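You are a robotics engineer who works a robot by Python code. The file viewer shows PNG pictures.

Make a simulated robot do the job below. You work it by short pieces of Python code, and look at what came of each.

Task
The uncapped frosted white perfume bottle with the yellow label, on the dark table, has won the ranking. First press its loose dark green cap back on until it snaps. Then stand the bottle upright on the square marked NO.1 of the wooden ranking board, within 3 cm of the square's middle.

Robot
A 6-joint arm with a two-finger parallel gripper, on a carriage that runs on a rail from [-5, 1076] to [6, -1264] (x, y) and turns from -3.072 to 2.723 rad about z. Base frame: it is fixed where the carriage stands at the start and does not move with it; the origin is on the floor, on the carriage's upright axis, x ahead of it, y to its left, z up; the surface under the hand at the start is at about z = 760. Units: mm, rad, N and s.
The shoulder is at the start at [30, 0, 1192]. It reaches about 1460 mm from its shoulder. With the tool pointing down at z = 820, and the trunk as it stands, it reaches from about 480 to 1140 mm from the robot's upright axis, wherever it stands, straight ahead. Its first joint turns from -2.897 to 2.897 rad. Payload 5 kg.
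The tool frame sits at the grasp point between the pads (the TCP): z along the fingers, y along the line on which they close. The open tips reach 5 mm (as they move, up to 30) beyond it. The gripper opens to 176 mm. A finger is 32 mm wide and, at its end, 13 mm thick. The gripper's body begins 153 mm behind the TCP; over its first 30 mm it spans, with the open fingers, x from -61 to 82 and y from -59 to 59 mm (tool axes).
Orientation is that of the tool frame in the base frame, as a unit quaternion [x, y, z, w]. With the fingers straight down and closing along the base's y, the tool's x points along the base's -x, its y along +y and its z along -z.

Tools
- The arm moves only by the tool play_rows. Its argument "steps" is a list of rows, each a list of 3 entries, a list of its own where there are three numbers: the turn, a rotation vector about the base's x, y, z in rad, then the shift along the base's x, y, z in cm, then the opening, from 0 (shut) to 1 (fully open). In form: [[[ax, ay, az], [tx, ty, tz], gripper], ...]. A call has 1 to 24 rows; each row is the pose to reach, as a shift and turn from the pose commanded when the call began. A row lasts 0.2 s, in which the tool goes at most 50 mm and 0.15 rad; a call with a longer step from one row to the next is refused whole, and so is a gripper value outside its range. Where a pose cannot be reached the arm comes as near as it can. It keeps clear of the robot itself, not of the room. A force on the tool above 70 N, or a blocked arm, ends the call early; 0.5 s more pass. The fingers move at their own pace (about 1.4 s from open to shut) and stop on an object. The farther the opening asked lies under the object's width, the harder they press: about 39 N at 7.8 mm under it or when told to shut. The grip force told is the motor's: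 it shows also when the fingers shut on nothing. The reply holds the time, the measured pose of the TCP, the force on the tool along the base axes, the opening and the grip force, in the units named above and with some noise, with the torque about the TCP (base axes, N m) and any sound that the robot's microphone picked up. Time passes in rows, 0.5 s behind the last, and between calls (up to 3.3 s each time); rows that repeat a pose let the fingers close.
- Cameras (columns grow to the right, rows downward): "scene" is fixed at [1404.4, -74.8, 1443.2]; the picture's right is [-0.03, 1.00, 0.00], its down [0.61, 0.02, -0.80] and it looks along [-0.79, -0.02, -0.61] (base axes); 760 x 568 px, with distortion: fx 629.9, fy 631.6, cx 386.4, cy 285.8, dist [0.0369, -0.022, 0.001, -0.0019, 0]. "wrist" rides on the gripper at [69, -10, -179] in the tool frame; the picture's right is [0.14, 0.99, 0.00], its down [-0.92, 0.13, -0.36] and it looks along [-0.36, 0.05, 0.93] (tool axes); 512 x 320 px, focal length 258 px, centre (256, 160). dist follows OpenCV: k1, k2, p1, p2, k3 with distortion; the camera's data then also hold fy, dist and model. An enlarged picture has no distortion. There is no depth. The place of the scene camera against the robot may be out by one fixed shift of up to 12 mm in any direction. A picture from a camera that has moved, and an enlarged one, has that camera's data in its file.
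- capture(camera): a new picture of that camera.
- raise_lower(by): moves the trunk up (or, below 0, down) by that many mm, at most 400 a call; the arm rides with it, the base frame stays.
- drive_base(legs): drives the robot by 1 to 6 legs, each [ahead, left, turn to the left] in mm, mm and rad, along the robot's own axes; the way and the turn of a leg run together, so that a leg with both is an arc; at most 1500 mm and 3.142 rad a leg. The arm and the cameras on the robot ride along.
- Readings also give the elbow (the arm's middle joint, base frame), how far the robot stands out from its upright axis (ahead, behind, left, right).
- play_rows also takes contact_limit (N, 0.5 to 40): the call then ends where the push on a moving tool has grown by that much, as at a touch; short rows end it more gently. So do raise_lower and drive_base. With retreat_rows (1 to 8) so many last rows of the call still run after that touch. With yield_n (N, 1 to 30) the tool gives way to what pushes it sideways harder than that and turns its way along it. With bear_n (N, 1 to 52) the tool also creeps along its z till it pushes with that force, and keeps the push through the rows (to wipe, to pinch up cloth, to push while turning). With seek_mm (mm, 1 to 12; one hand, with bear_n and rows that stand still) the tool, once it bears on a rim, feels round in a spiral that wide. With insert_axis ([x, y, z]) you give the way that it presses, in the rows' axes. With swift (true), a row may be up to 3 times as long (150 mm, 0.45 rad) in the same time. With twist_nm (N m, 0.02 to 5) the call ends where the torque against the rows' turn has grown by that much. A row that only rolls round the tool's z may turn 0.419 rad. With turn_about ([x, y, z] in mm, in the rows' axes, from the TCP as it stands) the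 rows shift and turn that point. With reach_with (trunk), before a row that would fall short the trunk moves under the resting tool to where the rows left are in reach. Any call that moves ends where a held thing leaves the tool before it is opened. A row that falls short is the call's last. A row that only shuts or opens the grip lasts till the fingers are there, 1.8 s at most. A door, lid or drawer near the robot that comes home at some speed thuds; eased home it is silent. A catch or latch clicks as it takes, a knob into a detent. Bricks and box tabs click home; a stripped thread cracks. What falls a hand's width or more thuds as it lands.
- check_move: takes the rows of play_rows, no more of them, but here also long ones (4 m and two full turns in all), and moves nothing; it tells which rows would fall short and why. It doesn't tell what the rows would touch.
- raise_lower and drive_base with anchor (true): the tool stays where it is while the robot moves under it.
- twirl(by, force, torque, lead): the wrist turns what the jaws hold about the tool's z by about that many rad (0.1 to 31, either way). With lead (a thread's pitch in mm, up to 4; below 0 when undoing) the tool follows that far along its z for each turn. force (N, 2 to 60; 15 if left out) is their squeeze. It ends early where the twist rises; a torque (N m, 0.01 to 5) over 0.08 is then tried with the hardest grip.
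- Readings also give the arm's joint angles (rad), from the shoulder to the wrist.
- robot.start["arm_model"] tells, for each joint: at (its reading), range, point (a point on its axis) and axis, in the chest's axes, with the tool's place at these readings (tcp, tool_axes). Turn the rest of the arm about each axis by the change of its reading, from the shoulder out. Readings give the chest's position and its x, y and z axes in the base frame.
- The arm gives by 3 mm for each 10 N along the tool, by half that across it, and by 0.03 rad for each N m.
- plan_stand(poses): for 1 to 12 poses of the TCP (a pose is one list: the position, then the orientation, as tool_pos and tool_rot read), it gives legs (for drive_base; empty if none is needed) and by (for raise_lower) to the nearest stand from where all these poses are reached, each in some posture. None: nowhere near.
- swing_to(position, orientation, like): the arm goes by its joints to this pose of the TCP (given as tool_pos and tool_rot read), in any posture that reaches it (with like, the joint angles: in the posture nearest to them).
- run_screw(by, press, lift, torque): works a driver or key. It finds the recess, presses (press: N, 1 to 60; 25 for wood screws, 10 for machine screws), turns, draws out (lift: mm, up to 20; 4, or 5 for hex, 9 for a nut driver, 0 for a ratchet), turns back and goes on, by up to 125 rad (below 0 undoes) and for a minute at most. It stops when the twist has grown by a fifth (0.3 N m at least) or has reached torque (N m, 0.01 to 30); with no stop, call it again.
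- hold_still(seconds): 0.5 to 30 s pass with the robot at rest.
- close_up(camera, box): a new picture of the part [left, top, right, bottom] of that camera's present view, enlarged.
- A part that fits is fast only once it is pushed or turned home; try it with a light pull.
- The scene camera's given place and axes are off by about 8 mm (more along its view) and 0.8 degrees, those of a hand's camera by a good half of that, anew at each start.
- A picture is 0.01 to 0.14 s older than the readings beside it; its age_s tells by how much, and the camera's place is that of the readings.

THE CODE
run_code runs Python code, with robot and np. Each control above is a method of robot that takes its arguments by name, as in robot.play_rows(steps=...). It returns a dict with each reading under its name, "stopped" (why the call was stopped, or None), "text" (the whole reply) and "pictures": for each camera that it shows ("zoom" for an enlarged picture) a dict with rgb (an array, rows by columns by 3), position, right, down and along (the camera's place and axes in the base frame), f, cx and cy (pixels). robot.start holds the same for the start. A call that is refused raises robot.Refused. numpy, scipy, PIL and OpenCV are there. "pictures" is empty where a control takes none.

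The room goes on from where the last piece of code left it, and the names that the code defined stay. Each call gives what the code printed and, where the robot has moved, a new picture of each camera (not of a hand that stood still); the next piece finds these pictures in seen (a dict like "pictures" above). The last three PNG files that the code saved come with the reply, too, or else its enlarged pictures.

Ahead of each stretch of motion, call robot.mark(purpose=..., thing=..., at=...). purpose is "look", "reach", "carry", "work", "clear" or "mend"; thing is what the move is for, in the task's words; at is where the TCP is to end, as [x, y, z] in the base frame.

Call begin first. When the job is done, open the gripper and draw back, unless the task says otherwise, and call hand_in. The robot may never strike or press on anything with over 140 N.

Request:
begin()

```text
The code runs in /workdir/runs/start0.
time_s: 0.0
tool_pos: [643.9, 286.4, 1117.1]
tool_rot: [0.001, 1.0, 0.001, 0.0]
force: [-0.2, 0.2, -0.8]
torque: [0.01, -0.03, 0.0]
gripper_width: 176.2
grasp_force: 0.0
joint angles: [-0.436, 0.443, 0.0, 1.934, 0.0, 0.764, 0.436]
elbow: [319.9, 136.0, 1757.7]
trunk travel left (down, up): [-159.0, 191.0]
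robot x, y, heading: [1.4, -1.2, 0.004]
stands out: [715.0, 247.0, 1307.0, 1495.0]
chest position: [-0.7, 0.3, 1191.7]
chest axes: [[1.0, 0.0, 0.0], [0.0, 1.0, 0.0], [0.0, 0.0, 1.0]]
at 0 s; pictures: scene, wrist
```

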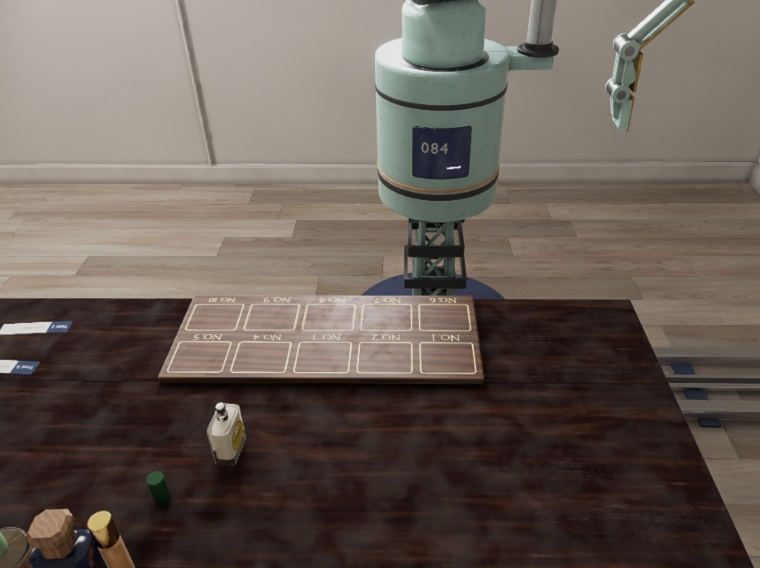

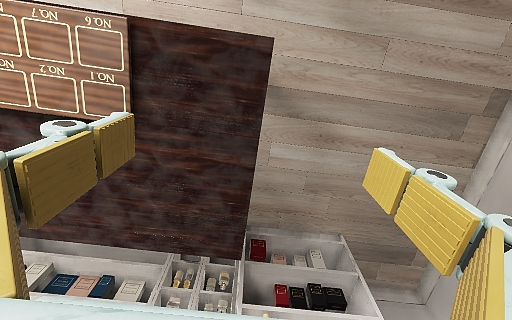

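```python
import numpy as np, cv2
from PIL import Image
print({k:v for k,v in robot.start.items() if k not in('pictures','text')})
for c,p in robot.start['pictures'].items():
    print(c,{k:v for k,v in p.items() if k!='rgb'})
z1=robot.close_up(camera='scene',box=[170,385,290,475])
z2=robot.close_up(camera='scene',box=[110,450,210,525])
z3=robot.close_up(camera='scene',box=[380,290,500,390])
for z in (z1,z2,z3):
    print(z['text']); print({k:(v if k!='rgb' else v.shape) for k,v in z['pictures']['zoom'].items()})
```

```text
{'stopped': None, 'time_s': 0.0, 'tool_pos': [643.9, 286.4, 1117.1], 'tool_rot': [0.001, 1.0, 0.001, 0.0], 'force': [-0.2, 0.2, -0.8], 'torque': [0.01, -0.03, 0.0], 'gripper_width': 176.2, 'grasp_force': 0.0, 'joint angles': [-0.436, 0.443, 0.0, 1.934, 0.0, 0.764, 0.436], 'elbow': [319.9, 136.0, 1757.7], 'trunk travel left (down, up)': [-159.0, 191.0], 'robot x, y, heading': [1.4, -1.2, 0.004], 'stands out': [715.0, 247.0, 1307.0, 1495.0], 'chest position': [-0.7, 0.3, 1191.7], 'chest axes': [[1.0, 0.0, 0.0], [0.0, 1.0, 0.0], [0.0, 0.0, 1.0]], 'arm_model': {'at': [-0.43581, 0.44366, 0.0, 1.93295, 0.0, 0.76498, 0.43581], 'range': [[-2.86234, 2.86234], [-1.46608, 2.05949], [0.0, 0.0], [0.03491, 2.56563], [-2.86234, 2.86234], [-2.00713, 2.00713], [-3.00197, 3.00197]], 'point': [[30.0, 0.0, -178.0], [30.0, 0.0, 0.0], [105.9, 35.3, 176.0], [319.7, 134.9, 567.4], [443.6, 192.6, 489.9], [644.4, 286.1, 259.1], [644.4, 286.1, 189.1]], 'axis': [[0.0, 0.0, -1.0], [-0.4222, 0.9065, 0.0], [0.0, 0.0, 0.0], [-0.4222, 0.9065, 0.0], [0.6277, 0.2923, -0.7215], [-0.4222, 0.9065, 0.0], [-0.0001, -0.0001, -1.0]], 'slides': [False, False, False, False, False, False, False], 'tcp': [644.4, 286.1, -73.9], 'tool_axes': [[-1.0, 0.0, 0.0001], [0.0, 1.0, -0.0001], [-0.0001, -0.0001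, -1.0]]}}
scene {'position': array([1404.4,  -74.8, 1443.2]), 'right': array([-0.029 ,  0.9996,  0.    ]), 'down': array([ 0.6062,  0.0176, -0.7951]), 'along': array([-0.7948, -0.0231, -0.6065]), 'f': 629.9, 'cx': 386.4, 'cy': 285.8, 'fy': 631.6, 'dist': array([ 0.0369, -0.022 ,  0.001 , -0.0019,  0.    ]), 'model': 'radial', 'age_s': 0.108}
wrist {'position': array([ 575.3,  276.9, 1296. ]), 'right': array([-1.401e-01,  9.901e-01,  2.000e-04]), 'down': array([0.9225, 0.1305, 0.3633]), 'along': array([ 0.3597,  0.0512, -0.9316]), 'f': 258.3, 'cx': 256.0, 'cy': 160.0, 'age_s': 0.108}
6.35 times; it has an f, cx and cy of its own
{'position': array([1404.4,  -74.8, 1443.2]), 'right': array([-0.029 ,  0.9996,  0.    ]), 'down': array([ 0.6062,  0.0176, -0.7951]), 'along': array([-0.7948, -0.0231, -0.6065]), 'f': 4001.3, 'cx': 1366.6, 'cy': -623.9, 'age_s': 0.108, 'rgb': (568, 760, 3)}
7.64 times; it has an f, cx and cy of its own
{'position': array([1404.4,  -74.8, 1443.2]), 'right': array([-0.029 ,  0.9996,  0.    ]), 'down': array([ 0.6062,  0.0176, -0.7951]), 'along': array([-0.7948, -0.0231, -0.6065]), 'f': 4813.7, 'cx': 2091.6, 'cy': -1238.1, 'age_s': 0.108, 'rgb': (568, 760, 3)}
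5.71 times; it has an f, cx and cy of its own
{'position': array([1404.4,  -74.8, 1443.2]), 'right': array([-0.029 ,  0.9996,  0.    ]), 'down': array([ 0.6062,  0.0176, -0.7951]), 'along': array([-0.7948, -0.0231, -0.6065]), 'f': 3595.6, 'cx': 74.1, 'cy': -24.1, 'age_s': 0.108, 'rgb': (568, 760, 3)}
at 0 s; pictures: 002_zoom.png, 003_zoom.png, 004_zoom.png
```

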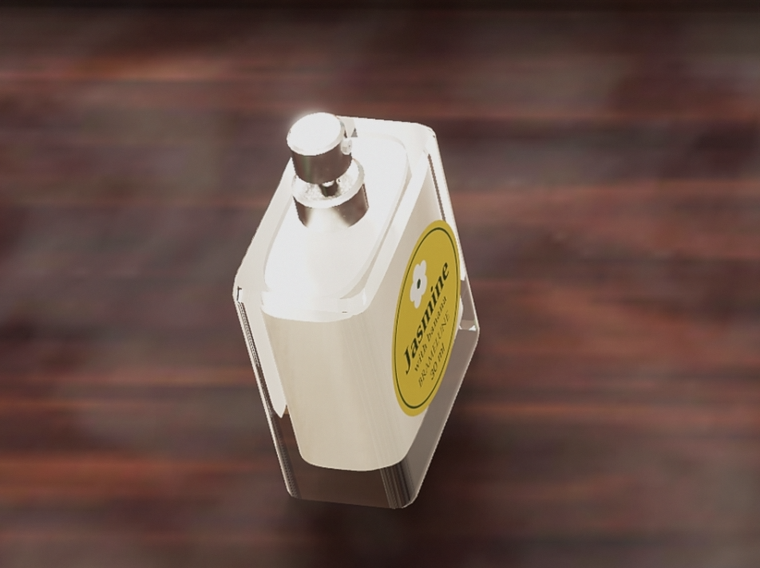

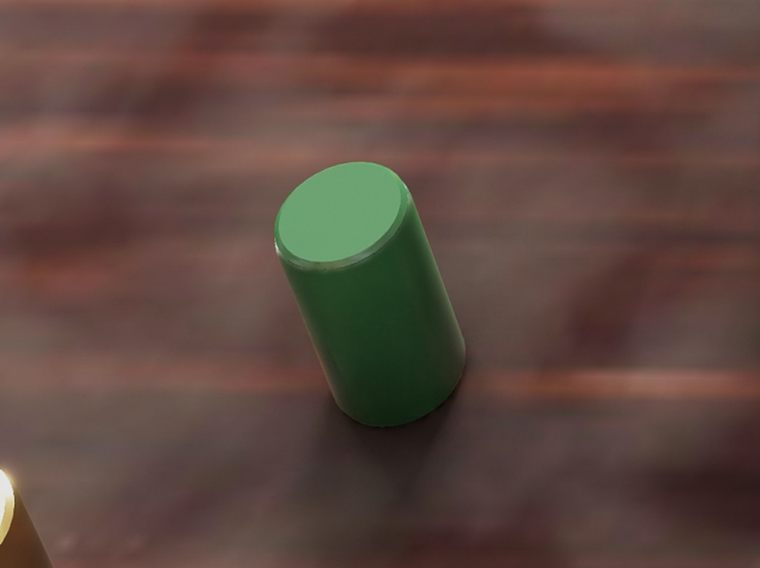

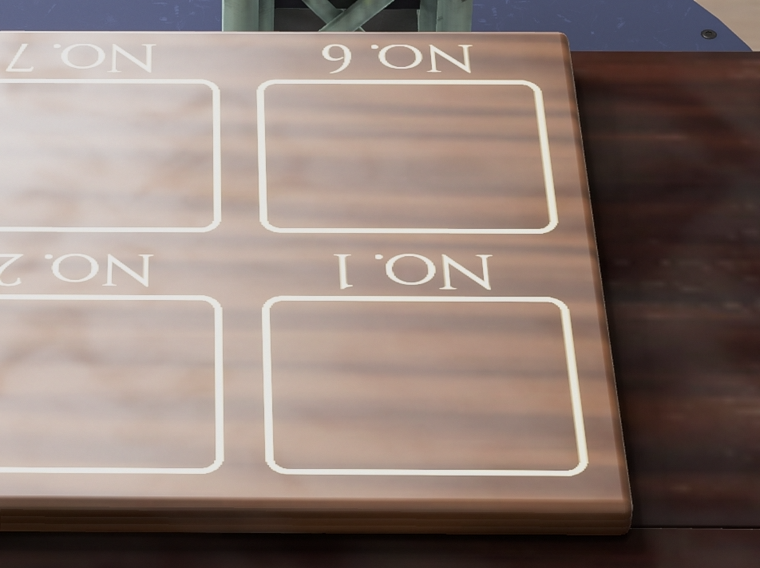

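```python
def ray(p,u,v):
    if 'dist' in p:
        K=np.array([[p['f'],0,p['cx']],[0,p['fy'],p['cy']],[0,0,1]])
        x,y=cv2.undistortPoints(np.array([[[u,v]]],float),K,np.array(p['dist']))[0,0]
    else:
        x=(u-p['cx'])/p['f'];y=(v-p['cy'])/p['f']
    d=np.array(p['right'])*x+np.array(p['down'])*y+np.array(p['along'])
    return np.array(p['position'],float),d/np.linalg.norm(d)
def onz(p,u,v,z):
    o,d=ray(p,u,v);return o+d*(z-o[2])/d[2]
def proj(p,X):
    d=np.array(X,float)-p['position']
    return np.stack([p['cx']+p['f']*(d@p['right'])/(d@p['along']),p['cy']+p['f']*(d@p['down'])/(d@p['along'])],-1)
def tri(rs):
    A=np.zeros((3,3));b=np.zeros(3)
    for o,d in rs:
        M=np.eye(3)-np.outer(d,d);A+=M;b+=M@o
    X=np.linalg.solve(A,b)
    return X,[np.linalg.norm(np.cross(X-o,d)) for o,d in rs]
np.set_printoptions(precision=2,suppress=True)
Z1,Z2,Z3=[z['pictures']['zoom'] for z in (z1,z2,z3)]
S0=robot.start['pictures']['scene'];W0=robot.start['pictures']['wrist']
print('cap base',onz(Z2,399,374,760))
for h in (790,795,800,805,810): print(h,onz(Z2,343,214,h))
print('cap dia',onz(Z2,274,240,800),onz(Z2,413,195,800))
print('bottle base',onz(Z1,288,500,760),onz(Z1,410,510,760),onz(Z1,482,335,760))
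for h in (830,835,840,845,850): print(h,onz(Z1,230,292,h),onz(Z1,365,310,h),onz(Z1,435,125,h))
for h in (860,870,880): print(h,onz(Z1,316,133,h))
for h in (760,775,780):
    print(h,[onz(Z3,*q,h) for q in [(265,298),(566,299),(586,473),(269,472)]])
print(onz(Z3,630,533,760),onz(Z3,630,500,775),onz(Z3,630,500,780))
w=robot.close_up(camera='wrist',box=[40,10,200,130])
w2=robot.close_up(camera='scene',box=[0,440,170,568])
```

```text
cap base [ 949.14 -363.4   760.  ]
790 [ 940.25 -368.77  790.  ]
795 [ 943.8  -366.52  795.  ]
800 [ 947.35 -364.27  800.  ]
805 [ 950.91 -362.02  805.  ]
810 [ 954.46 -359.77  810.  ]
cap dia [ 952.45 -373.57  800.  ] [ 943.51 -354.31  800.  ]
bottle base [ 896.66 -311.59  760.  ] [ 898.39 -285.96  760.  ] [ 853.14 -280.41  760.  ]
830 [ 900.62 -310.45  830.  ] [ 904.25 -283.21  830.  ] [ 856.74 -279.82  830.  ]
835 [ 904.72 -308.53  835.  ] [ 908.32 -281.52  835.  ] [ 861.2  -278.15  835.  ]
840 [ 908.83 -306.61  840.  ] [ 912.4  -279.82  840.  ] [ 865.67 -276.48  840.  ]
845 [ 912.94 -304.68  845.  ] [ 916.48 -278.12  845.  ] [ 870.13 -274.81  845.  ]
850 [ 917.05 -302.76  850.  ] [ 920.56 -276.42  850.  ] [ 874.6  -273.13  850.  ]
860 [ 886.22 -292.26  860.  ]
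870 [ 895.11 -288.53  870.  ]
880 [ 903.99 -284.8   880.  ]
760 [array([656.37, -43.  , 760.  ]), array([654.34,  41.33, 760.  ]), array([722.44,  41.2 , 760.  ]), array([724.51, -42.83, 760.  ])]
775 [array([672.8, -43.7, 775. ]), array([670.81,  38.78, 775.  ]), array([737.42,  38.66, 775.  ]), array([739.44, -43.53, 775.  ])]
780 [array([678.27, -43.93, 780.  ]), array([676.3 ,  37.93, 780.  ]), array([742.41,  37.81, 780.  ]), array([744.41, -43.77, 780.  ])]
[743.98  50.82 760.  ] [746.81  49.16 775.  ] [751.73  48.23 780.  ]
at 0 s; pictures: 005_zoom.png, 006_zoom.png
```

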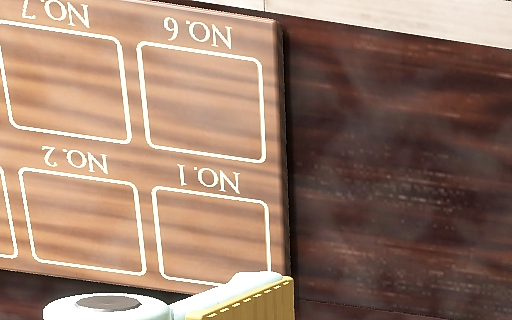

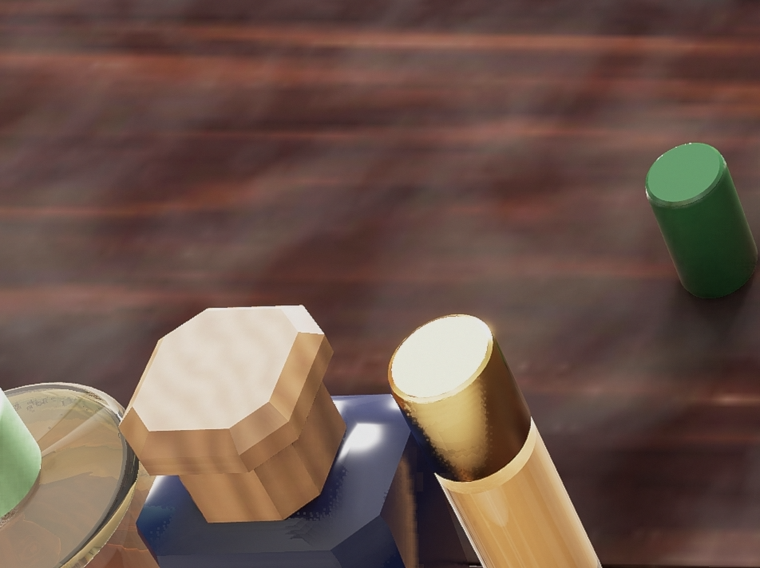

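```python
from scipy.spatial.transform import Rotation as Rot
WZ=w['pictures']['zoom']
for a,b in [((265,298),(152,186)),((566,299),(268,203)),((261,81),(138,41)),((538,82),(262,58)),((555,232),(266,163)),((263,231),(148,146))]:
    print(tri([ray(Z3,*a),ray(WZ,*b)]))
cmd=dict(p=np.array([644.0,286.3,1117.5]),yaw=0.0,g=1.0)
def show(r):
    print({k:r.get(k) for k in ('stopped','time_s','tool_pos','tool_rot','force','torque','gripper_width','grasp_force')})
def rows_to(p,yaw=None,g=None,n=10,via=None,hold=0):
    yaw=cmd['yaw'] if yaw is None else yaw; g=cmd['g'] if g is None else g
    p=np.array(p,float);rows=[]
    for i in range(1,n+1):
        t=i/n;s=3*t*t-2*t**3
        if via is None: q=cmd['p']+(p-cmd['p'])*s
        else:
            P=[cmd['p']]+[np.array(v,float) for v in via]+[p]
            while len(P)>1: P=[P[j]*(1-s)+P[j+1]*s for j in range(len(P)-1)]
            q=P[0]
        rows.append([[0,0,float((yaw-cmd['yaw'])*s)],[float(x) for x in (q-cmd['p'])/10],float(cmd['g']+(g-cmd['g'])*s)])
    rows+= [rows[-1]]*hold
    return rows,dict(p=p,yaw=yaw,g=g)
def go(p,yaw=None,g=None,n=10,via=None,hold=0,**kw):
    rows,new=rows_to(p,yaw,g,n,via,hold)
    r=robot.play_rows(steps=rows,**kw)
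    cmd.update(new)
    if r['stopped']: cmd['p']=np.array(r['tool_pos'],float)
    show(r);return r
rows,_=rows_to([935,-340,925],-0.12,0.32,24,via=[[860,-160,1040]])
print(max(np.linalg.norm(np.diff([r[1] for r in rows],axis=0),axis=1)))
print(robot.check_move(steps=rows)['text'])
```

```text
(array([662.12, -48.4 , 770.49]), [np.float64(6.3550865252090105), np.float64(6.355086525209124)])
(array([662.25,  34.65, 771.53]), [np.float64(6.005484260555657), np.float64(6.005484260555736)])
(array([567.06, -47.96, 771.02]), [np.float64(6.106263784947057), np.float64(6.106263784947054)])
(array([565.75,  34.32, 770.84]), [np.float64(5.937176318839774), np.float64(5.937176318839892)])
(array([634.19,  34.07, 771.32]), [np.float64(5.746058771857896), np.float64(5.746058771857941)])
(array([634.46, -48.41, 770.76]), [np.float64(6.17260227570923), np.float64(6.1726022757092105)])
4.802613003946629
every row is in reach
at 0 s; pictures: scene, wrist
```

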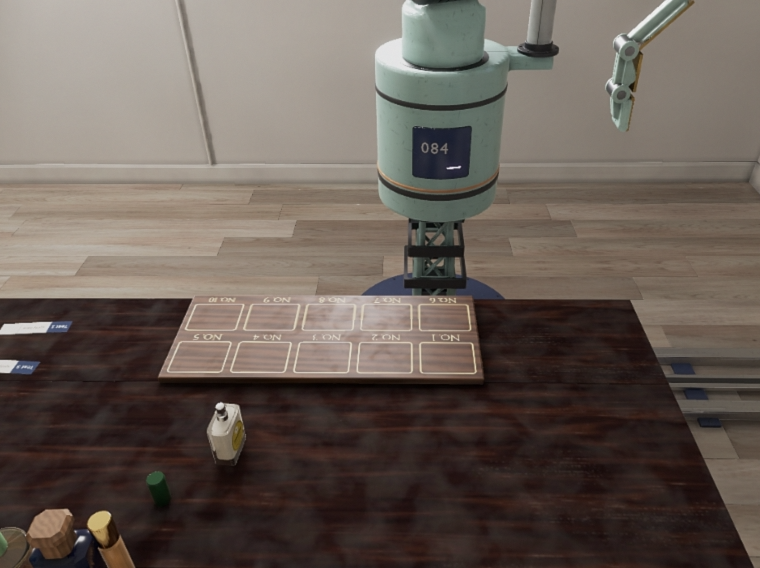

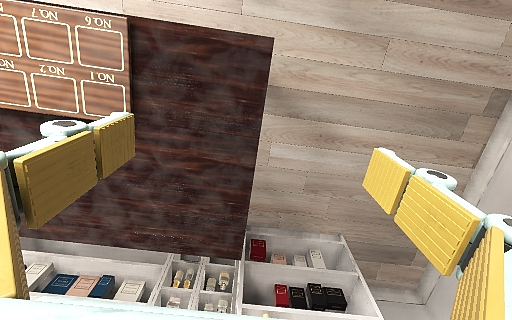

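```python
robot.mark(purpose='reach',thing='dark green cap',at=[935,-350,925])
r1=go([935,-350,925],-0.12,0.32,24,via=[[860,-160,1040]])
print(r1['text'])
```

```text
{'stopped': None, 'time_s': 5.2, 'tool_pos': [935.1, -350.4, 926.5], 'tool_rot': [0.058, 0.998, 0.001, 0.0], 'force': [0.6, 0.3, 0.0], 'torque': [0.01, 0.03, 0.02], 'gripper_width': 58.0, 'grasp_force': 0.0}
time_s: 5.2
tool_pos: [935.1, -350.4, 926.5]
tool_rot: [0.058, 0.998, 0.001, 0.0]
force: [0.6, 0.3, 0.0]
torque: [0.01, 0.03, 0.02]
gripper_width: 58.0
grasp_force: 0.0
joint angles: [0.37, 0.993, 0.0, 1.229, 0.003, 0.92, -0.255]
elbow: [556.3, -204.4, 1508.9]
joints allow a turn about the tool's z of: [3.142, -2.618]
trunk travel left (down, up): [-159.0, 191.0]
robot x, y, heading: [1.4, -1.2, 0.004]
stands out: [1002.0, 247.0, 1307.0, 1495.0]
chest position: [-0.6, 0.3, 1191.7]
chest axes: [[1.0, 0.0, -0.0001], [0.0, 1.0, 0.0], [0.0001, 0.0, 1.0]]
at 5 s; pictures: scene, wrist
```

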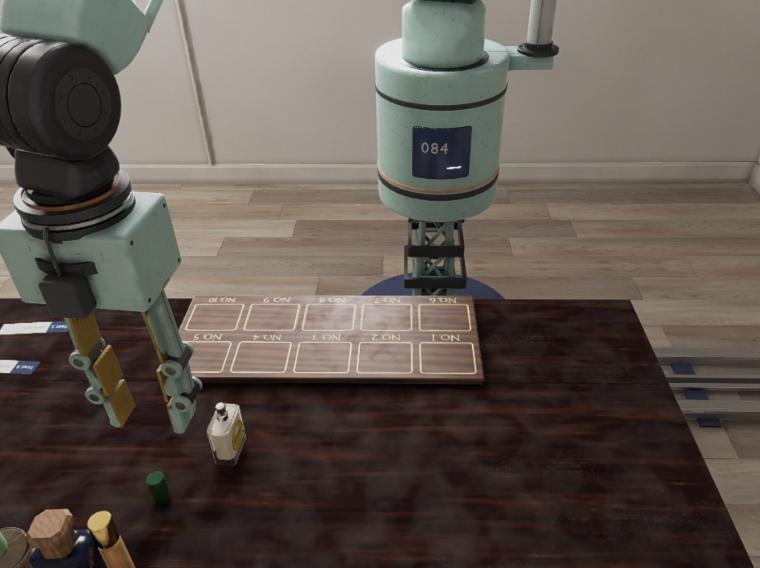

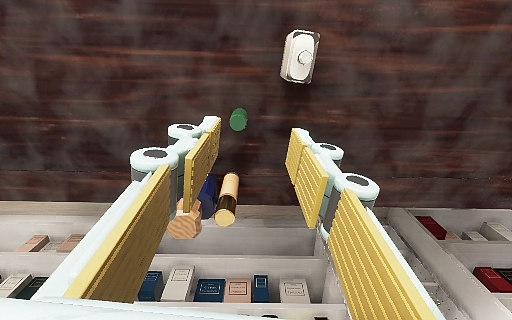

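```python
def zoom(cam,box):
    return robot.close_up(camera=cam,box=box)['pictures']['zoom']
A_cap=zoom('wrist',[196,92,282,146])
A_bot=zoom('wrist',[250,24,352,88])
A_fs=zoom('scene',[80,350,210,447])
print({k:v for k,v in A_cap.items() if k!='rgb'})
```

```text
{'position': array([ 864.7, -351.3, 1105. ]), 'right': array([-0.02,  1.  ,  0.  ]), 'down': array([0.93, 0.02, 0.36]), 'along': array([ 0.36,  0.01, -0.93]), 'f': 1530.8, 'cx': 356.7, 'cy': 403.0, 'age_s': 0.1}
at 5 s; pictures: 011_zoom.png, 012_zoom.png, 013_zoom.png
```

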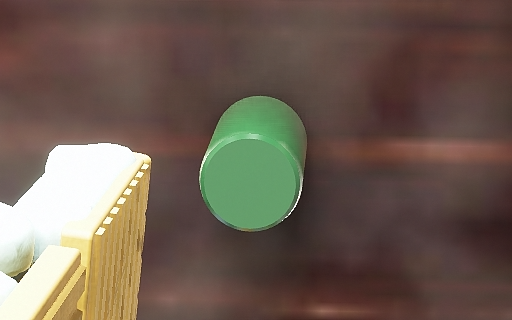

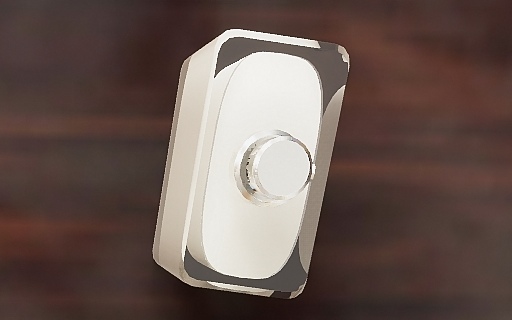

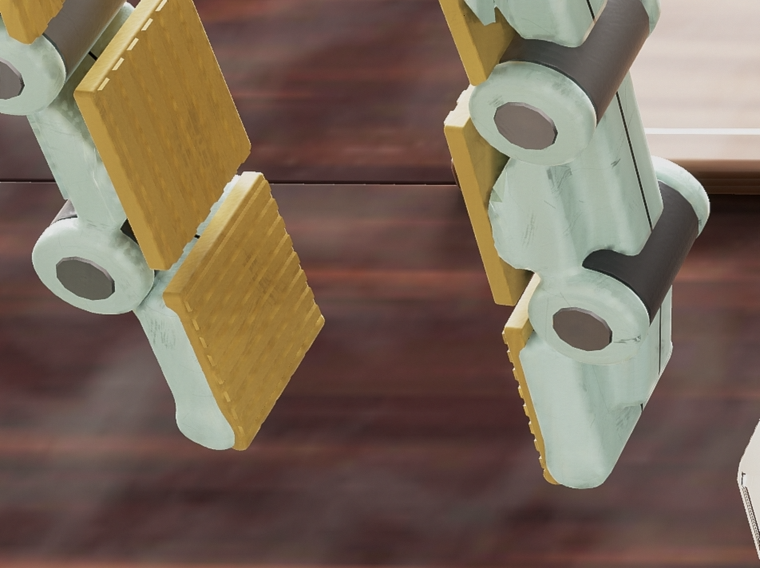

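```python
A_fl=zoom('wrist',[160,108,270,177])
A_fr=zoom('wrist',[250,120,360,189])
for h in (795,800,805): print('cap top',h,onz(A_cap,251.5,181.5,h), np.linalg.norm(onz(A_cap,199,181.5,h)-onz(A_cap,304,181.5,h)))
print('cap base',onz(A_cap,260,141,760))
print(tri([ray(A_cap,251.5,181.5),ray(Z2,343,214)]))
print(tri([ray(A_bot,284,168),ray(Z1,316,133)]))
for h in (840,850): print('sprayer',onz(A_bot,284,168,h))
print([onz(A_bot,*q,825) for q in [(219,27),(353,44),(304,300),(181,284)]])
```

```text
cap top 795 [ 936.97 -370.64  795.  ] 21.596327947876006
cap top 800 [ 935.8  -370.33  800.  ] 21.248000077748937
cap top 805 [ 934.64 -370.02  805.  ] 20.89967220762193
cap base [ 935.75 -370.87  760.  ]
(array([ 938.51, -370.57,  787.32]), [np.float64(0.60103953966778), np.float64(0.6010395396675293)])
(array([ 862.28, -301.72,  833.47]), [np.float64(0.5556698388800472), np.float64(0.5556698388797789)])
sprayer [ 862.05 -302.45  840.  ]
sprayer [ 862.15 -304.29  850.  ]
[array([ 836.73, -314.69,  825.  ]), array([ 839.13, -288.3 ,  825.  ]), array([ 887.39, -293.12,  825.  ]), array([ 884.74, -319.02,  825.  ])]
at 5 s; pictures: 014_zoom.png, 015_zoom.png
```

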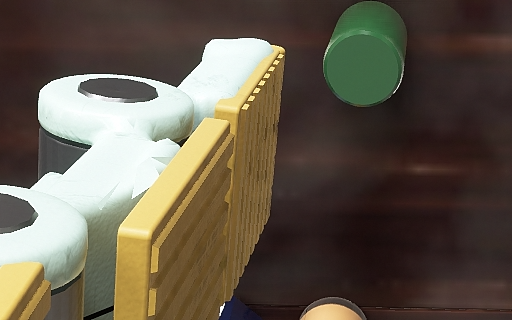

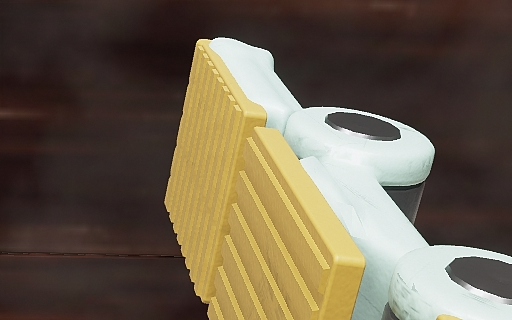

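```python
def totool(p,r):
    R=Rot.from_quat(r['tool_rot']).as_matrix();t=np.array(r['tool_pos'])
    q=dict(p);q['position']=R.T@(p['position']-t)
    for k in('right','down','along'):q[k]=R.T@p[k]
    return q
TL,TR,TS=totool(A_fl,r1),totool(A_fr,r1),totool(A_fs,r1)
print(TL['position'])
for z in (15,20,25,30):
    print(z,[onz(TL,*q,z) for q in [(284,48),(269,222)]],[onz(TR,*q,z) for q in [(197,41),(164,203)]])
for z in (15,20,25,30,35):
    print('scene',z,[onz(TS,*q,z) for q in [(245,451),(326,320),(545,482)]])
print(tri([ray(TL,284,48),ray(TS,326,320)]),tri([ray(TL,269,222),ray(TS,245,451)]),tri([ray(TR,164,203),ray(TS,545,482)]))
print(tri([ray(TL,240,108),ray(TS,262,172)]))
```

```text
[  69.84   -8.69 -178.51]
15 [array([ 25.09, -29.11,  15.  ]), array([ -5.44, -28.98,  15.  ])] [array([24.49, 25.79, 15.  ]), array([-4.77, 25.53, 15.  ])]
20 [array([ 23.94, -29.63,  20.  ]), array([ -7.39, -29.5 ,  20.  ])] [array([23.31, 26.68, 20.  ]), array([-6.7 , 26.41, 20.  ])]
25 [array([ 22.78, -30.16,  25.  ]), array([ -9.33, -30.02,  25.  ])] [array([22.14, 27.57, 25.  ]), array([-8.63, 27.3 , 25.  ])]
30 [array([ 21.62, -30.69,  30.  ]), array([-11.28, -30.55,  30.  ])] [array([20.97, 28.46, 30.  ]), array([-10.56,  28.18,  30.  ])]
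scene 15 [array([-31.13, -16.37,  15.  ]), array([  0.98, -16.14,  15.  ]), array([-30.11,  40.92,  15.  ])]
scene 20 [array([-27.33, -19.62,  20.  ]), array([  5.08, -19.39,  20.  ]), array([-26.31,  38.21,  20.  ])]
scene 25 [array([-23.54, -22.88,  25.  ]), array([  9.18, -22.65,  25.  ]), array([-22.5 ,  35.49,  25.  ])]
scene 30 [array([-19.74, -26.13,  30.  ]), array([ 13.27, -25.9 ,  30.  ]), array([-18.7 ,  32.78,  30.  ])]
scene 35 [array([-15.95, -29.38,  35.  ]), array([ 17.37, -29.15,  35.  ]), array([-14.89,  30.07,  35.  ])]
(array([ 19.85, -31.36,  38.1 ]), [np.float64(0.20208449018264205), np.float64(0.2020844901826677)]) (array([-14.1 , -31.18,  37.48]), [np.float64(0.17136732191541748), np.float64(0.1713673219154053)]) (array([-13.34,  29.22,  36.9 ]), [np.float64(0.21550258859457497), np.float64(0.21550258859452617)])
(array([ 19.36, -33.01,  -3.68]), [np.float64(0.1548210187066401), np.float64(0.1548210187066345)])
at 5 s; pictures: none, as the robot has not moved
```

```python
robot.mark(purpose='reach',thing='dark green cap',at=[942,-370,804])
r2=go([942,-369.5,803],-0.11,0.23,8,via=[[942,-369.5,870]])
B_cap=zoom('wrist',[196,110,316,185])
B_bot=zoom('wrist',[280,0,420,88])
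B_s=zoom('scene',[100,430,220,520])
```

```text
{'stopped': None, 'time_s': 7.3, 'tool_pos': [941.6, -368.4, 803.7], 'tool_rot': [0.054, 0.999, 0.001, 0.002], 'force': [-0.5, 0.1, 0.3], 'torque': [0.0, 0.0, -0.01], 'gripper_width': 41.1, 'grasp_force': 0.1}
at 7 s; pictures: scene, wrist, 017_zoom.png, 018_zoom.png, 019_zoom.png
```

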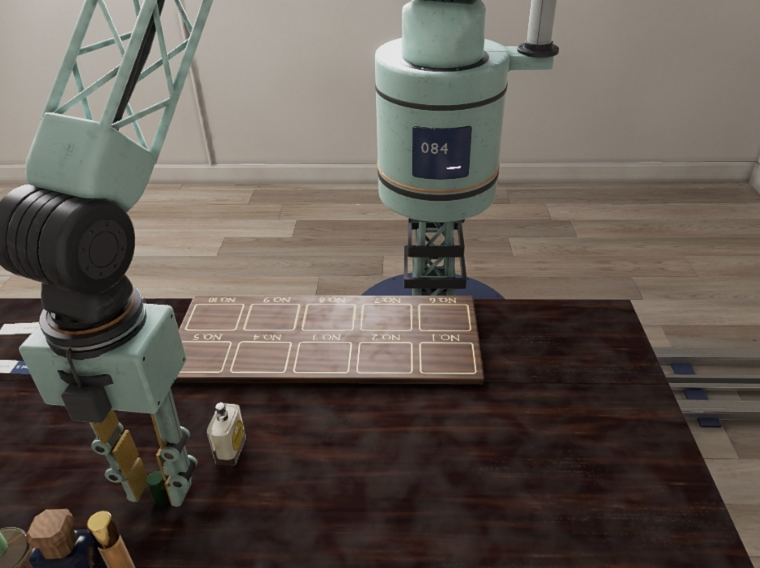

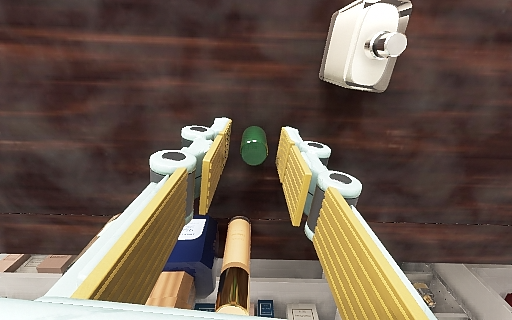

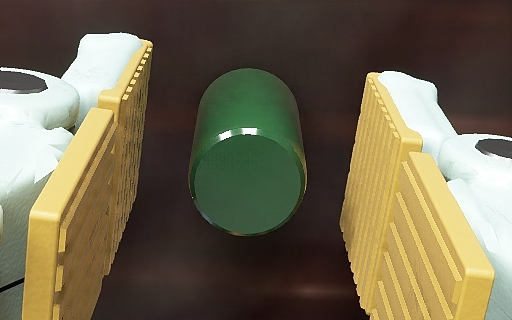

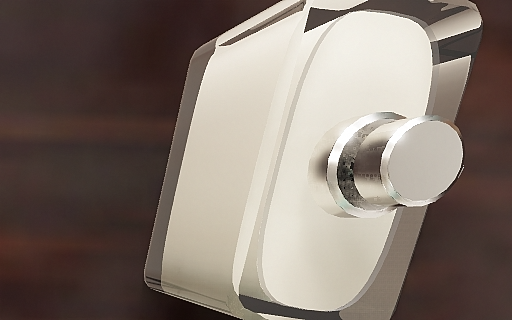

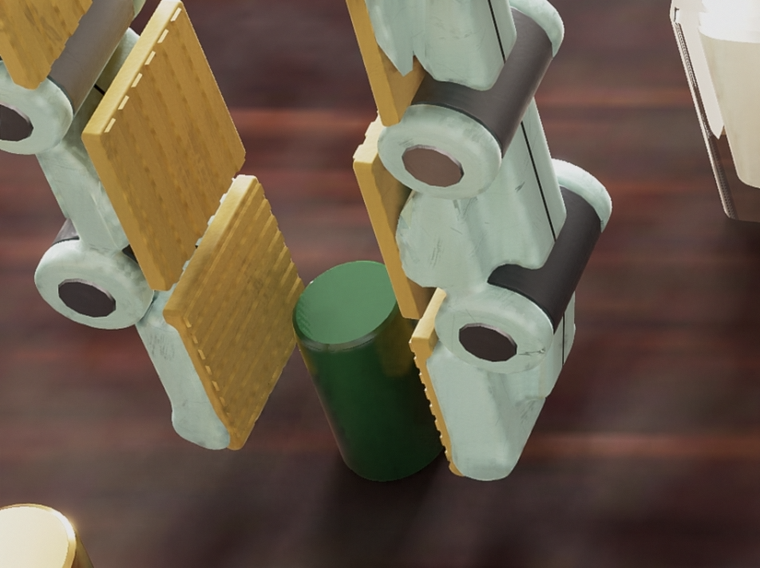

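```python
from scipy.optimize import least_squares
r0=robot.start
def pose(r): return Rot.from_quat(r['tool_rot']).as_matrix(),np.array(r['tool_pos'],float)
def corr_w(p,r,e):
    R,t=pose(r);q=dict(p);D=Rot.from_rotvec(R@e[3:6]).as_matrix()
    q['position']=p['position']+R@e[:3]
    for k in('right','down','along'):q[k]=D@p[k]
    return q
def corr_s(p,e):
    q=dict(p);D=Rot.from_rotvec(e[3:6]).as_matrix();q['position']=p['position']+e[:3]
    for k in('right','down','along'):q[k]=D@p[k]
    return q
# observations: (name, cam kind, picture, reading, uv)
obs=[]
for i,(a,b) in enumerate([((265,298),(152,186)),((566,299),(268,203)),((261,81),(138,41)),((538,82),(262,58))]):
    obs+=[(f'b{i}','s',Z3,None,a),(f'b{i}','w',WZ,r0,b)]
obs+=[('cap','s',Z2,None,(343,214)),('cap','w',A_cap,r1,(251.5,181.5)),('cap','w',B_cap,r2,(248,182)),
      ('spr','s',Z1,None,(316,133)),('spr','w',A_bot,r1,(284,168)),('spr','w',B_bot,r2,(425,160))]
pads=[('w',A_fl,r1,(284,48),1,-1),('w',A_fl,r1,(269,222),-1,-1),('w',A_fr,r1,(197,41),1,1),('w',A_fr,r1,(164,203),-1,1),
      ('s',A_fs,r1,(326,320),1,-1),('s',A_fs,r1,(245,451),-1,-1),('s',A_fs,r1,(545,482),-1,1),
      ('w',B_cap,r2,(153,43),1,-1),('w',B_cap,r2,(134,202),-1,-1),('w',B_cap,r2,(367,74),1,1),('w',B_cap,r2,(340,225),-1,1),
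      ('s',B_s,r2,(240,450),-1,-1),('s',B_s,r2,(451,472),-1,1)]
def BA(obs,pads):
    names=sorted({o[0] for o in obs})
    X0=[tri([ray(o[2],*o[4]) for o in obs if o[0]==n])[0] for n in names]
    def res(x,verbose=False):
        ew,es,hw,tz=x[:6],x[6:12],x[12],x[13];P=dict(zip(names,x[14:].reshape(-1,3)));out=[]
        def add(k,p,r,uv,X,s,n):
            q=corr_w(p,r,ew) if k=='w' else corr_s(p,es)
            e=(proj(q,X)-uv)/p['f']*((X-q['position'])@q['along']);out.extend(e/s)
            if verbose:print(n,k,e)
        for n,k,p,r,uv in obs:add(k,p,r,uv,P[n],1.0 if n[0]=='b' else .4,n)
        for k,p,r,uv,sx,sy in pads:
            R,t=pose(r);add(k,p,r,uv,t+R@[sx*hw,sy*r['gripper_width']/2,tz],.6,'pad')
        out.extend(ew[:3]/3);out.extend(ew[3:]/.006);out.extend(es[:3]/8);out.extend(es[3:]/.01);out.append((hw-16)/1)
        return np.array(out)
    s=least_squares(res,np.r_[np.zeros(12),16,27,np.ravel(X0)],x_scale='jac');res(s.x,True)
    return s.x[:6],s.x[6:12],s.x[12:14],dict(zip(names,s.x[14:].reshape(-1,3)))
ew,es,pp,P=BA(obs,pads);print(ew[:3],ew[3:]*1e3,es[:3],es[3:]*1e3,pp,P)
R,t=pose(r2);print('cap top in tool',R.T@(P['cap']-t))
print('capbase',tri([ray(corr_s(Z2,es),399,374),(P['cap'],np.array([0,0,1.]))]))
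```

```text
b0 s [-0.24 -0.18]
b0 w [0.22 0.1 ]
b1 s [0.32 0.2 ]
b1 w [-0.3  -0.15]
b2 s [-0.22 -0.19]
b2 w [0.2  0.09]
b3 s [0.13 0.09]
b3 w [-0.12 -0.06]
cap s [-0.12  0.01]
cap w [ 0.11 -0.04]
cap w [ 0.01 -0.01]
spr s [0.01 0.02]
spr w [-0.09 -0.14]
spr w [0.08 0.13]
pad w [-0.39  0.29]
pad w [-0.49 -0.12]
pad w [-0.66 -0.42]
pad w [-0.56  0.48]
pad s [-0.14  0.33]
pad s [ 0.39 -0.15]
pad s [-0.12  0.18]
pad w [0.38 0.06]
pad w [ 0.76 -0.25]
pad w [ 0.48 -0.18]
pad w [0.26 0.5 ]
pad s [ 0.35 -0.4 ]
pad s [-0.27  0.01]
[-5.65  1.26 -1.18] [-2.45 -1.17  0.12] [-4.79 -5.63 -8.83] [-6.12  7.5  -4.32] [16.03 26.04] {'b0': array([665.67, -50.53, 774.01]), 'b1': array([665.76,  31.98, 774.56]), 'b2': array([570.78, -50.01, 774.17]), 'b3': array([569.44,  31.79, 773.5 ]), 'cap': array([ 941.49, -368.83,  803.21]), 'spr': array([ 868.12, -302.52,  847.51])}
cap top in tool [ 0.06 -0.44  0.49]
capbase (array([ 941.53, -368.89,  761.64]), [np.float64(0.0814171240508358), np.float64(0.08141712405074589)])
at 7 s; pictures: none, as the robot has not moved
```

```python
robot.mark(purpose='reach',thing='dark green cap',at=[942,-369.5,803])
r3=go(cmd['p'],g=0.0,n=1)
C_cap=zoom('wrist',[206,110,302,170])
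C_s=zoom('scene',[100,430,220,520])
```

```text
{'stopped': None, 'time_s': 8.0, 'tool_pos': [941.6, -368.4, 803.7], 'tool_rot': [0.054, 0.999, 0.001, 0.002], 'force': [-1.0, -0.3, -0.7], 'torque': [0.02, 0.03, -0.02], 'gripper_width': 20.9, 'grasp_force': 38.4}
at 8 s; pictures: scene, wrist, 022_zoom.png, 023_zoom.png
```

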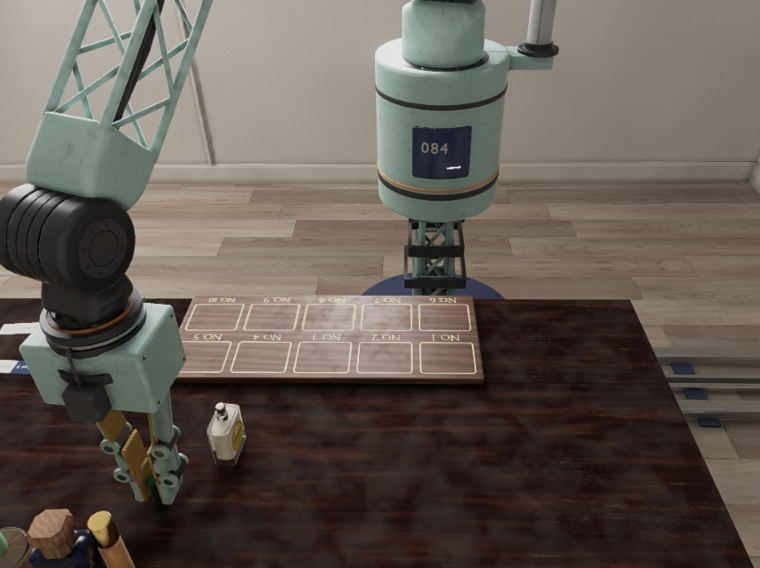

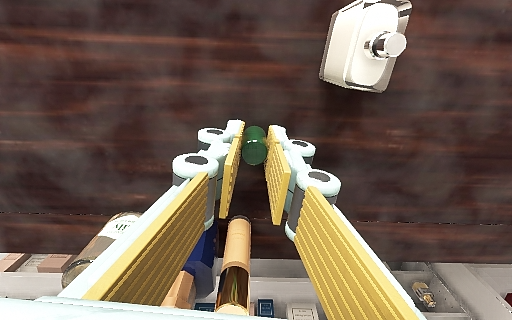

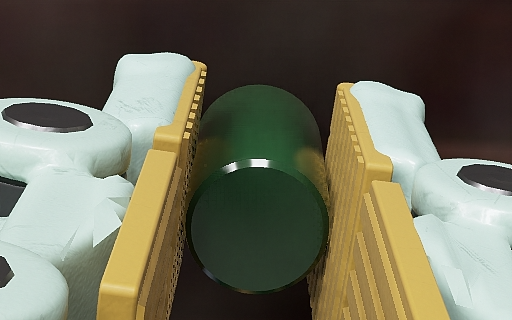

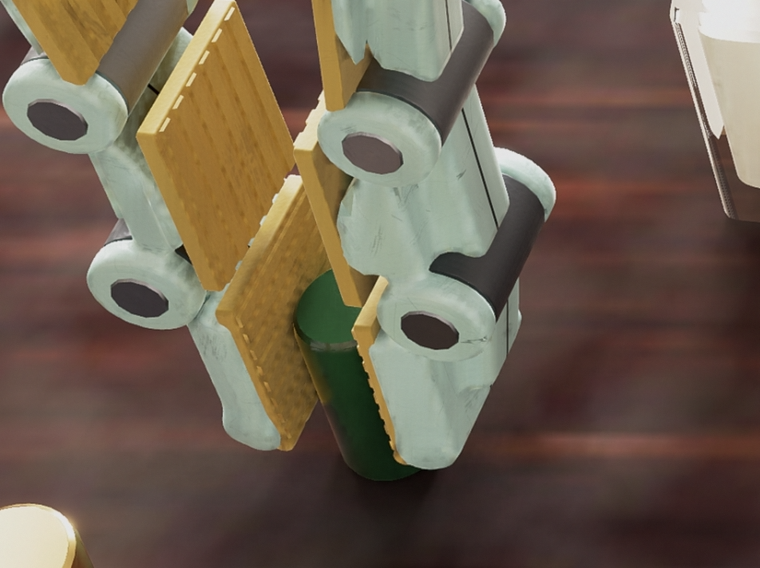

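```python
robot.mark(purpose='carry',thing='dark green cap',at=[868.2,-302.7,898])
r4=go([868.2,-302.7,897],n=12,via=[[942,-369.5,900],[925,-355,925],[868.2,-302.7,925]])
D_cap=zoom('wrist',[206,90,312,166])
D_s=zoom('scene',[165,355,285,445])
```

```text
{'stopped': None, 'time_s': 10.8, 'tool_pos': [867.7, -302.7, 898.9], 'tool_rot': [0.054, 0.999, 0.0, -0.001], 'force': [-0.6, -0.1, -0.5], 'torque': [-0.01, 0.03, -0.02], 'gripper_width': 20.9, 'grasp_force': 38.5}
at 11 s; pictures: scene, wrist, 026_zoom.png, 027_zoom.png
```

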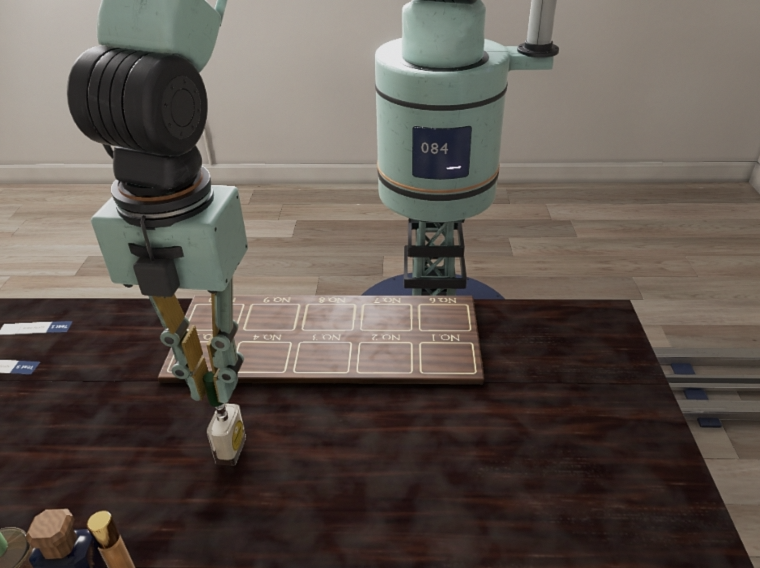

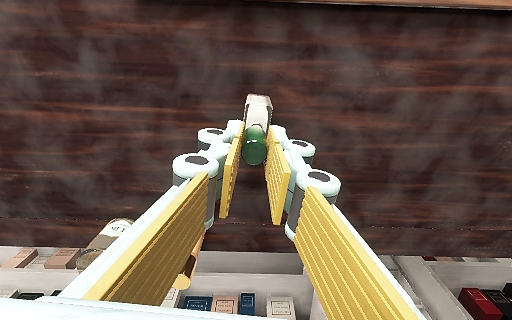

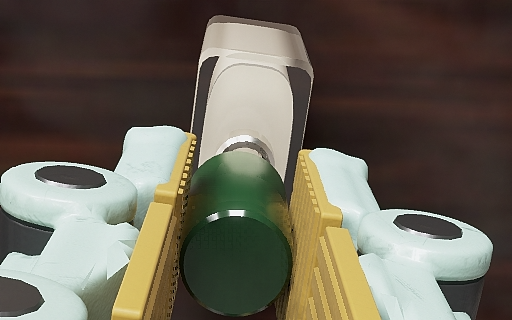

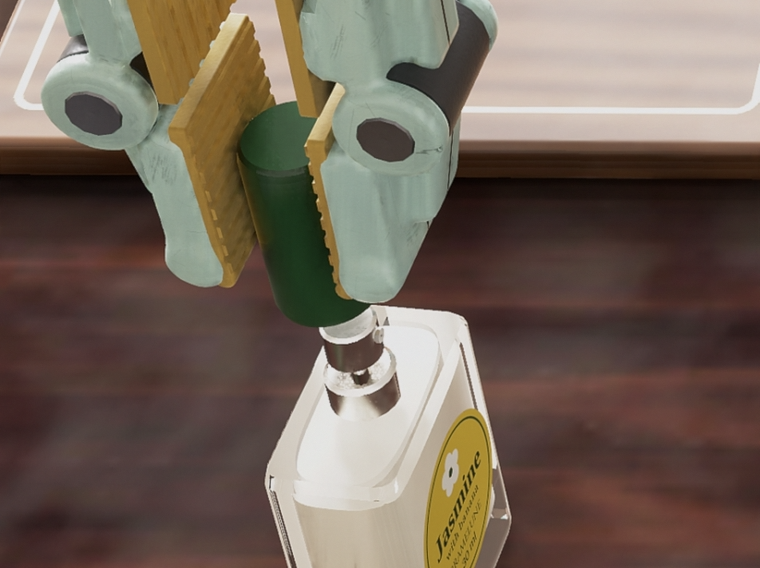

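```python
def circ(c,r,R=np.eye(3)):
    a=np.linspace(0,2*np.pi,48);return np.array(c)+(np.c_[r*np.cos(a),r*np.sin(a),0*a])@R.T
def overlay(p,cs,name,box,s=3):
    im=cv2.resize(np.ascontiguousarray(p['rgb']),None,fx=s,fy=s,interpolation=cv2.INTER_CUBIC)
    for C,col in cs:
        for q in proj(p,C): cv2.circle(im,(int(q[0]*s),int(q[1]*s)),1,col,-1)
    Image.fromarray(im).crop([b*s for b in box]).save(name)
R,t=pose(r4);sp=P['spr']
capc=[(circ(t+R@[0,0,z],10.5,R),(255,0,0)) for z in (1.0,42)]
botc=[(circ([sp[0],sp[1],z],r),(0,120,255)) for z,r in ((847.3,5.7),(835,7),(826.5,7))]
overlay(corr_s(D_s,es),capc+botc,'o1.png',[200,90,480,440],3)
overlay(corr_w(D_cap,r4,ew),capc+botc,'o2.png',[140,90,360,320],4)
overlay(corr_w(B_bot,r2,ew),botc,'o3.png',[280,80,500,250],4)
```

```text
at 11 s; pictures: o1.png, o2.png, o3.png
```

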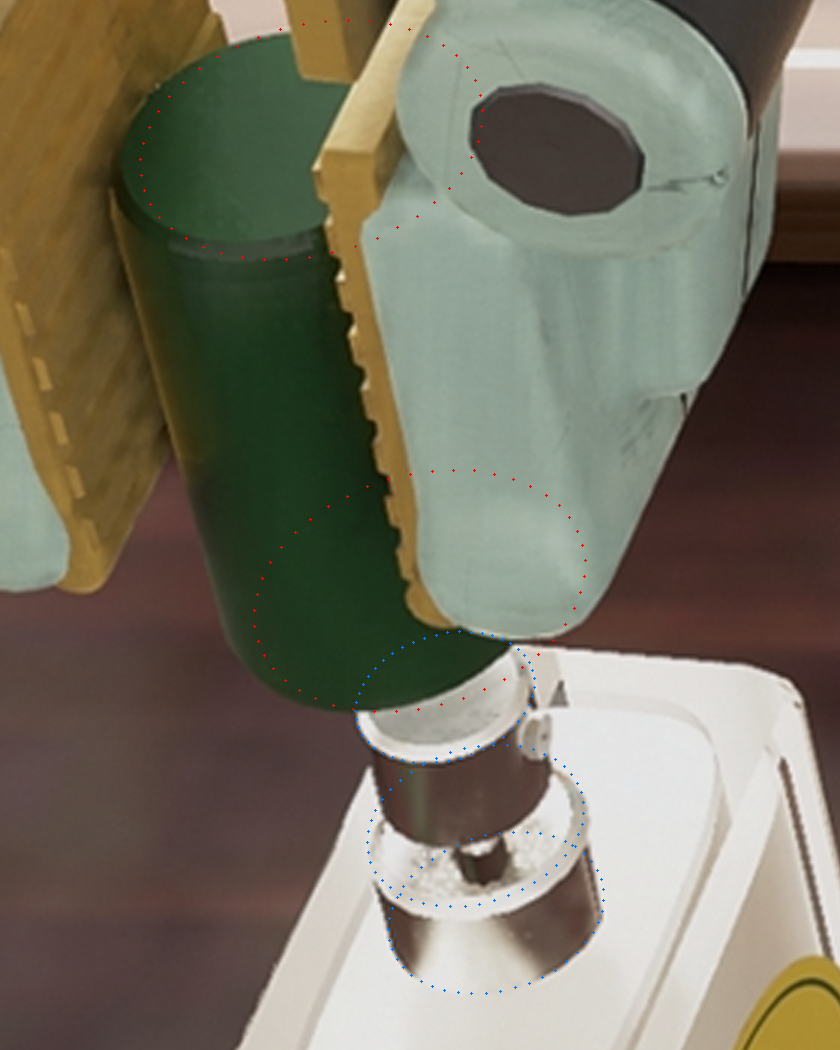

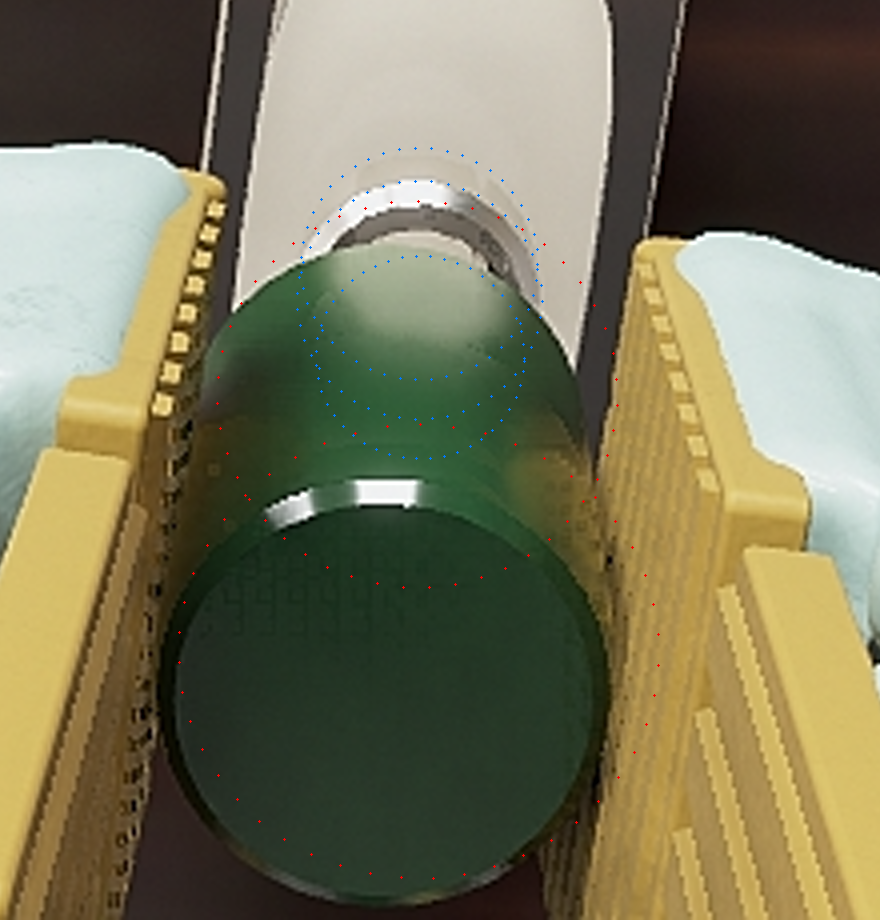

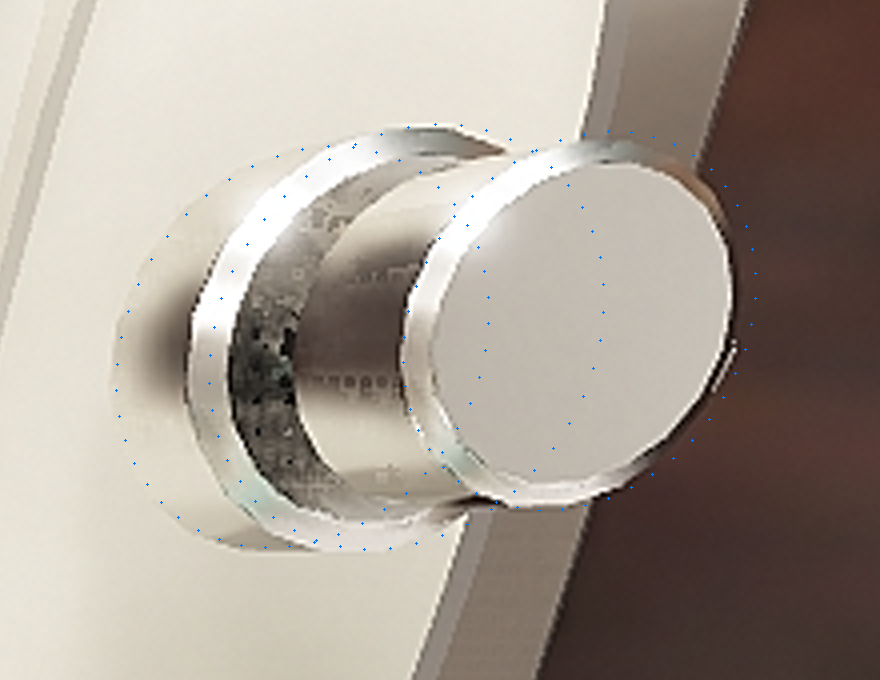

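```python
DS=corr_s(D_s,es);DW=corr_w(D_cap,r4,ew)
f1=lambda L:[(200+u/3,90+v/3) for u,v in L]; f2=lambda L:[(140+u/4,90+v/4) for u,v in L]
rims=[(DS,0,f1([(235,652),(260,680),(300,703),(350,711),(400,705),(450,686),(490,662),(510,645)])),
      (DS,1,f1([(116,170),(135,112),(160,85),(210,52),(285,34),(250,260),(320,247)])),
      (DW,0,f2([(207,357),(240,305),(280,270),(330,250),(450,250),(500,275),(545,315),(578,372)])),
      (DW,1,f2([(160,690),(610,700),(385,478),(385,905),(265,513),(225,842),(545,840)]))]
def rr(x):
    return [np.linalg.norm(onz(p,*q,x[2]+k*40.8)[:2]-x[:2])-x[3] for p,k,L in rims for q in L]
s=least_squares(rr,[868,-303,857,10.5]);print(s.x,np.array(s.fun))
rim2=[(DS,f1([(370,862),(385,897),(420,915),(470,919),(530,897),(570,865),(589,820),(577,785)])),(DW,f2([(303,255),(330,213),(370,188),(420,180),(475,193),(520,232),(540,285)]))]
s2=least_squares(lambda x:[np.linalg.norm(onz(p,*q,x[2])[:2]-x[:2])-x[3] for p,L in rim2 for q in L],[868,-303,834,7]);print(s2.x,s2.fun)
for p,r in ((A_cap,r1),(A_bot,r1),(B_cap,r2),(B_bot,r2),(C_cap,r3),(D_cap,r4)):
    q=totool(p,r);print(q['position'],q['along']*100,p['position'])
```

```text
[ 869.06 -304.22  858.12   10.03] [ 0.12 -0.03  0.09  0.1  -0.   -0.21 -0.2  -0.14 -0.    0.08  0.07  0.13
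 -0.25  0.16  0.1   0.16  0.14  0.17  0.03  0.11  0.1   0.2   0.37 -0.29
 -0.13 -0.29  0.02 -0.42 -0.09 -0.08]
[ 868.29 -302.57  834.14    7.11] [-0.18  0.07  0.04  0.09 -0.13  0.01  0.15  0.13  0.04  0.09  0.02 -0.08
 -0.06 -0.07 -0.1 ]
[  69.84   -8.69 -178.51] [-35.93   5.02  93.19] [ 864.7 -351.3 1105. ]
[  69.84   -8.69 -178.51] [-35.93   5.02  93.19] [ 864.7 -351.3 1105. ]
[  69.67   -9.35 -178.19] [-35.91   4.87  93.2 ] [ 870.6 -370.5  981.6]
[  69.67   -9.35 -178.19] [-35.91   4.87  93.2 ] [ 870.6 -370.5  981.6]
[  69.67   -9.35 -178.19] [-35.93   4.87  93.19] [ 870.6 -370.5  981.6]
[  68.03  -10.37 -177.56] [-36.13   4.92  93.12] [ 799.3 -305.7 1076.6]
at 11 s; pictures: none, as the robot has not moved
```

```python
robot.mark(purpose='carry',thing='dark green cap',at=[867.4,-301.2,890])
r5=go([867.4,-301.2,890],n=3,contact_limit=3)
E_cap=zoom('wrist',[214,112,300,166])
E_s=zoom('scene',[165,355,285,445])
def big(p,name,box,s):overlay(p,[],name,box,s)
big(E_s,'o1.png',[200,90,480,440],3);big(E_cap,'o2.png',[130,20,370,320],3)
```

```text
{'stopped': None, 'time_s': 11.9, 'tool_pos': [867.8, -302.7, 890.7], 'tool_rot': [0.054, 0.999, 0.0, -0.001], 'force': [-0.1, 0.7, 0.1], 'torque': [-0.01, 0.05, -0.02], 'gripper_width': 20.9, 'grasp_force': 38.6}
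at 12 s; pictures: scene, wrist, o1.png, o2.png
```

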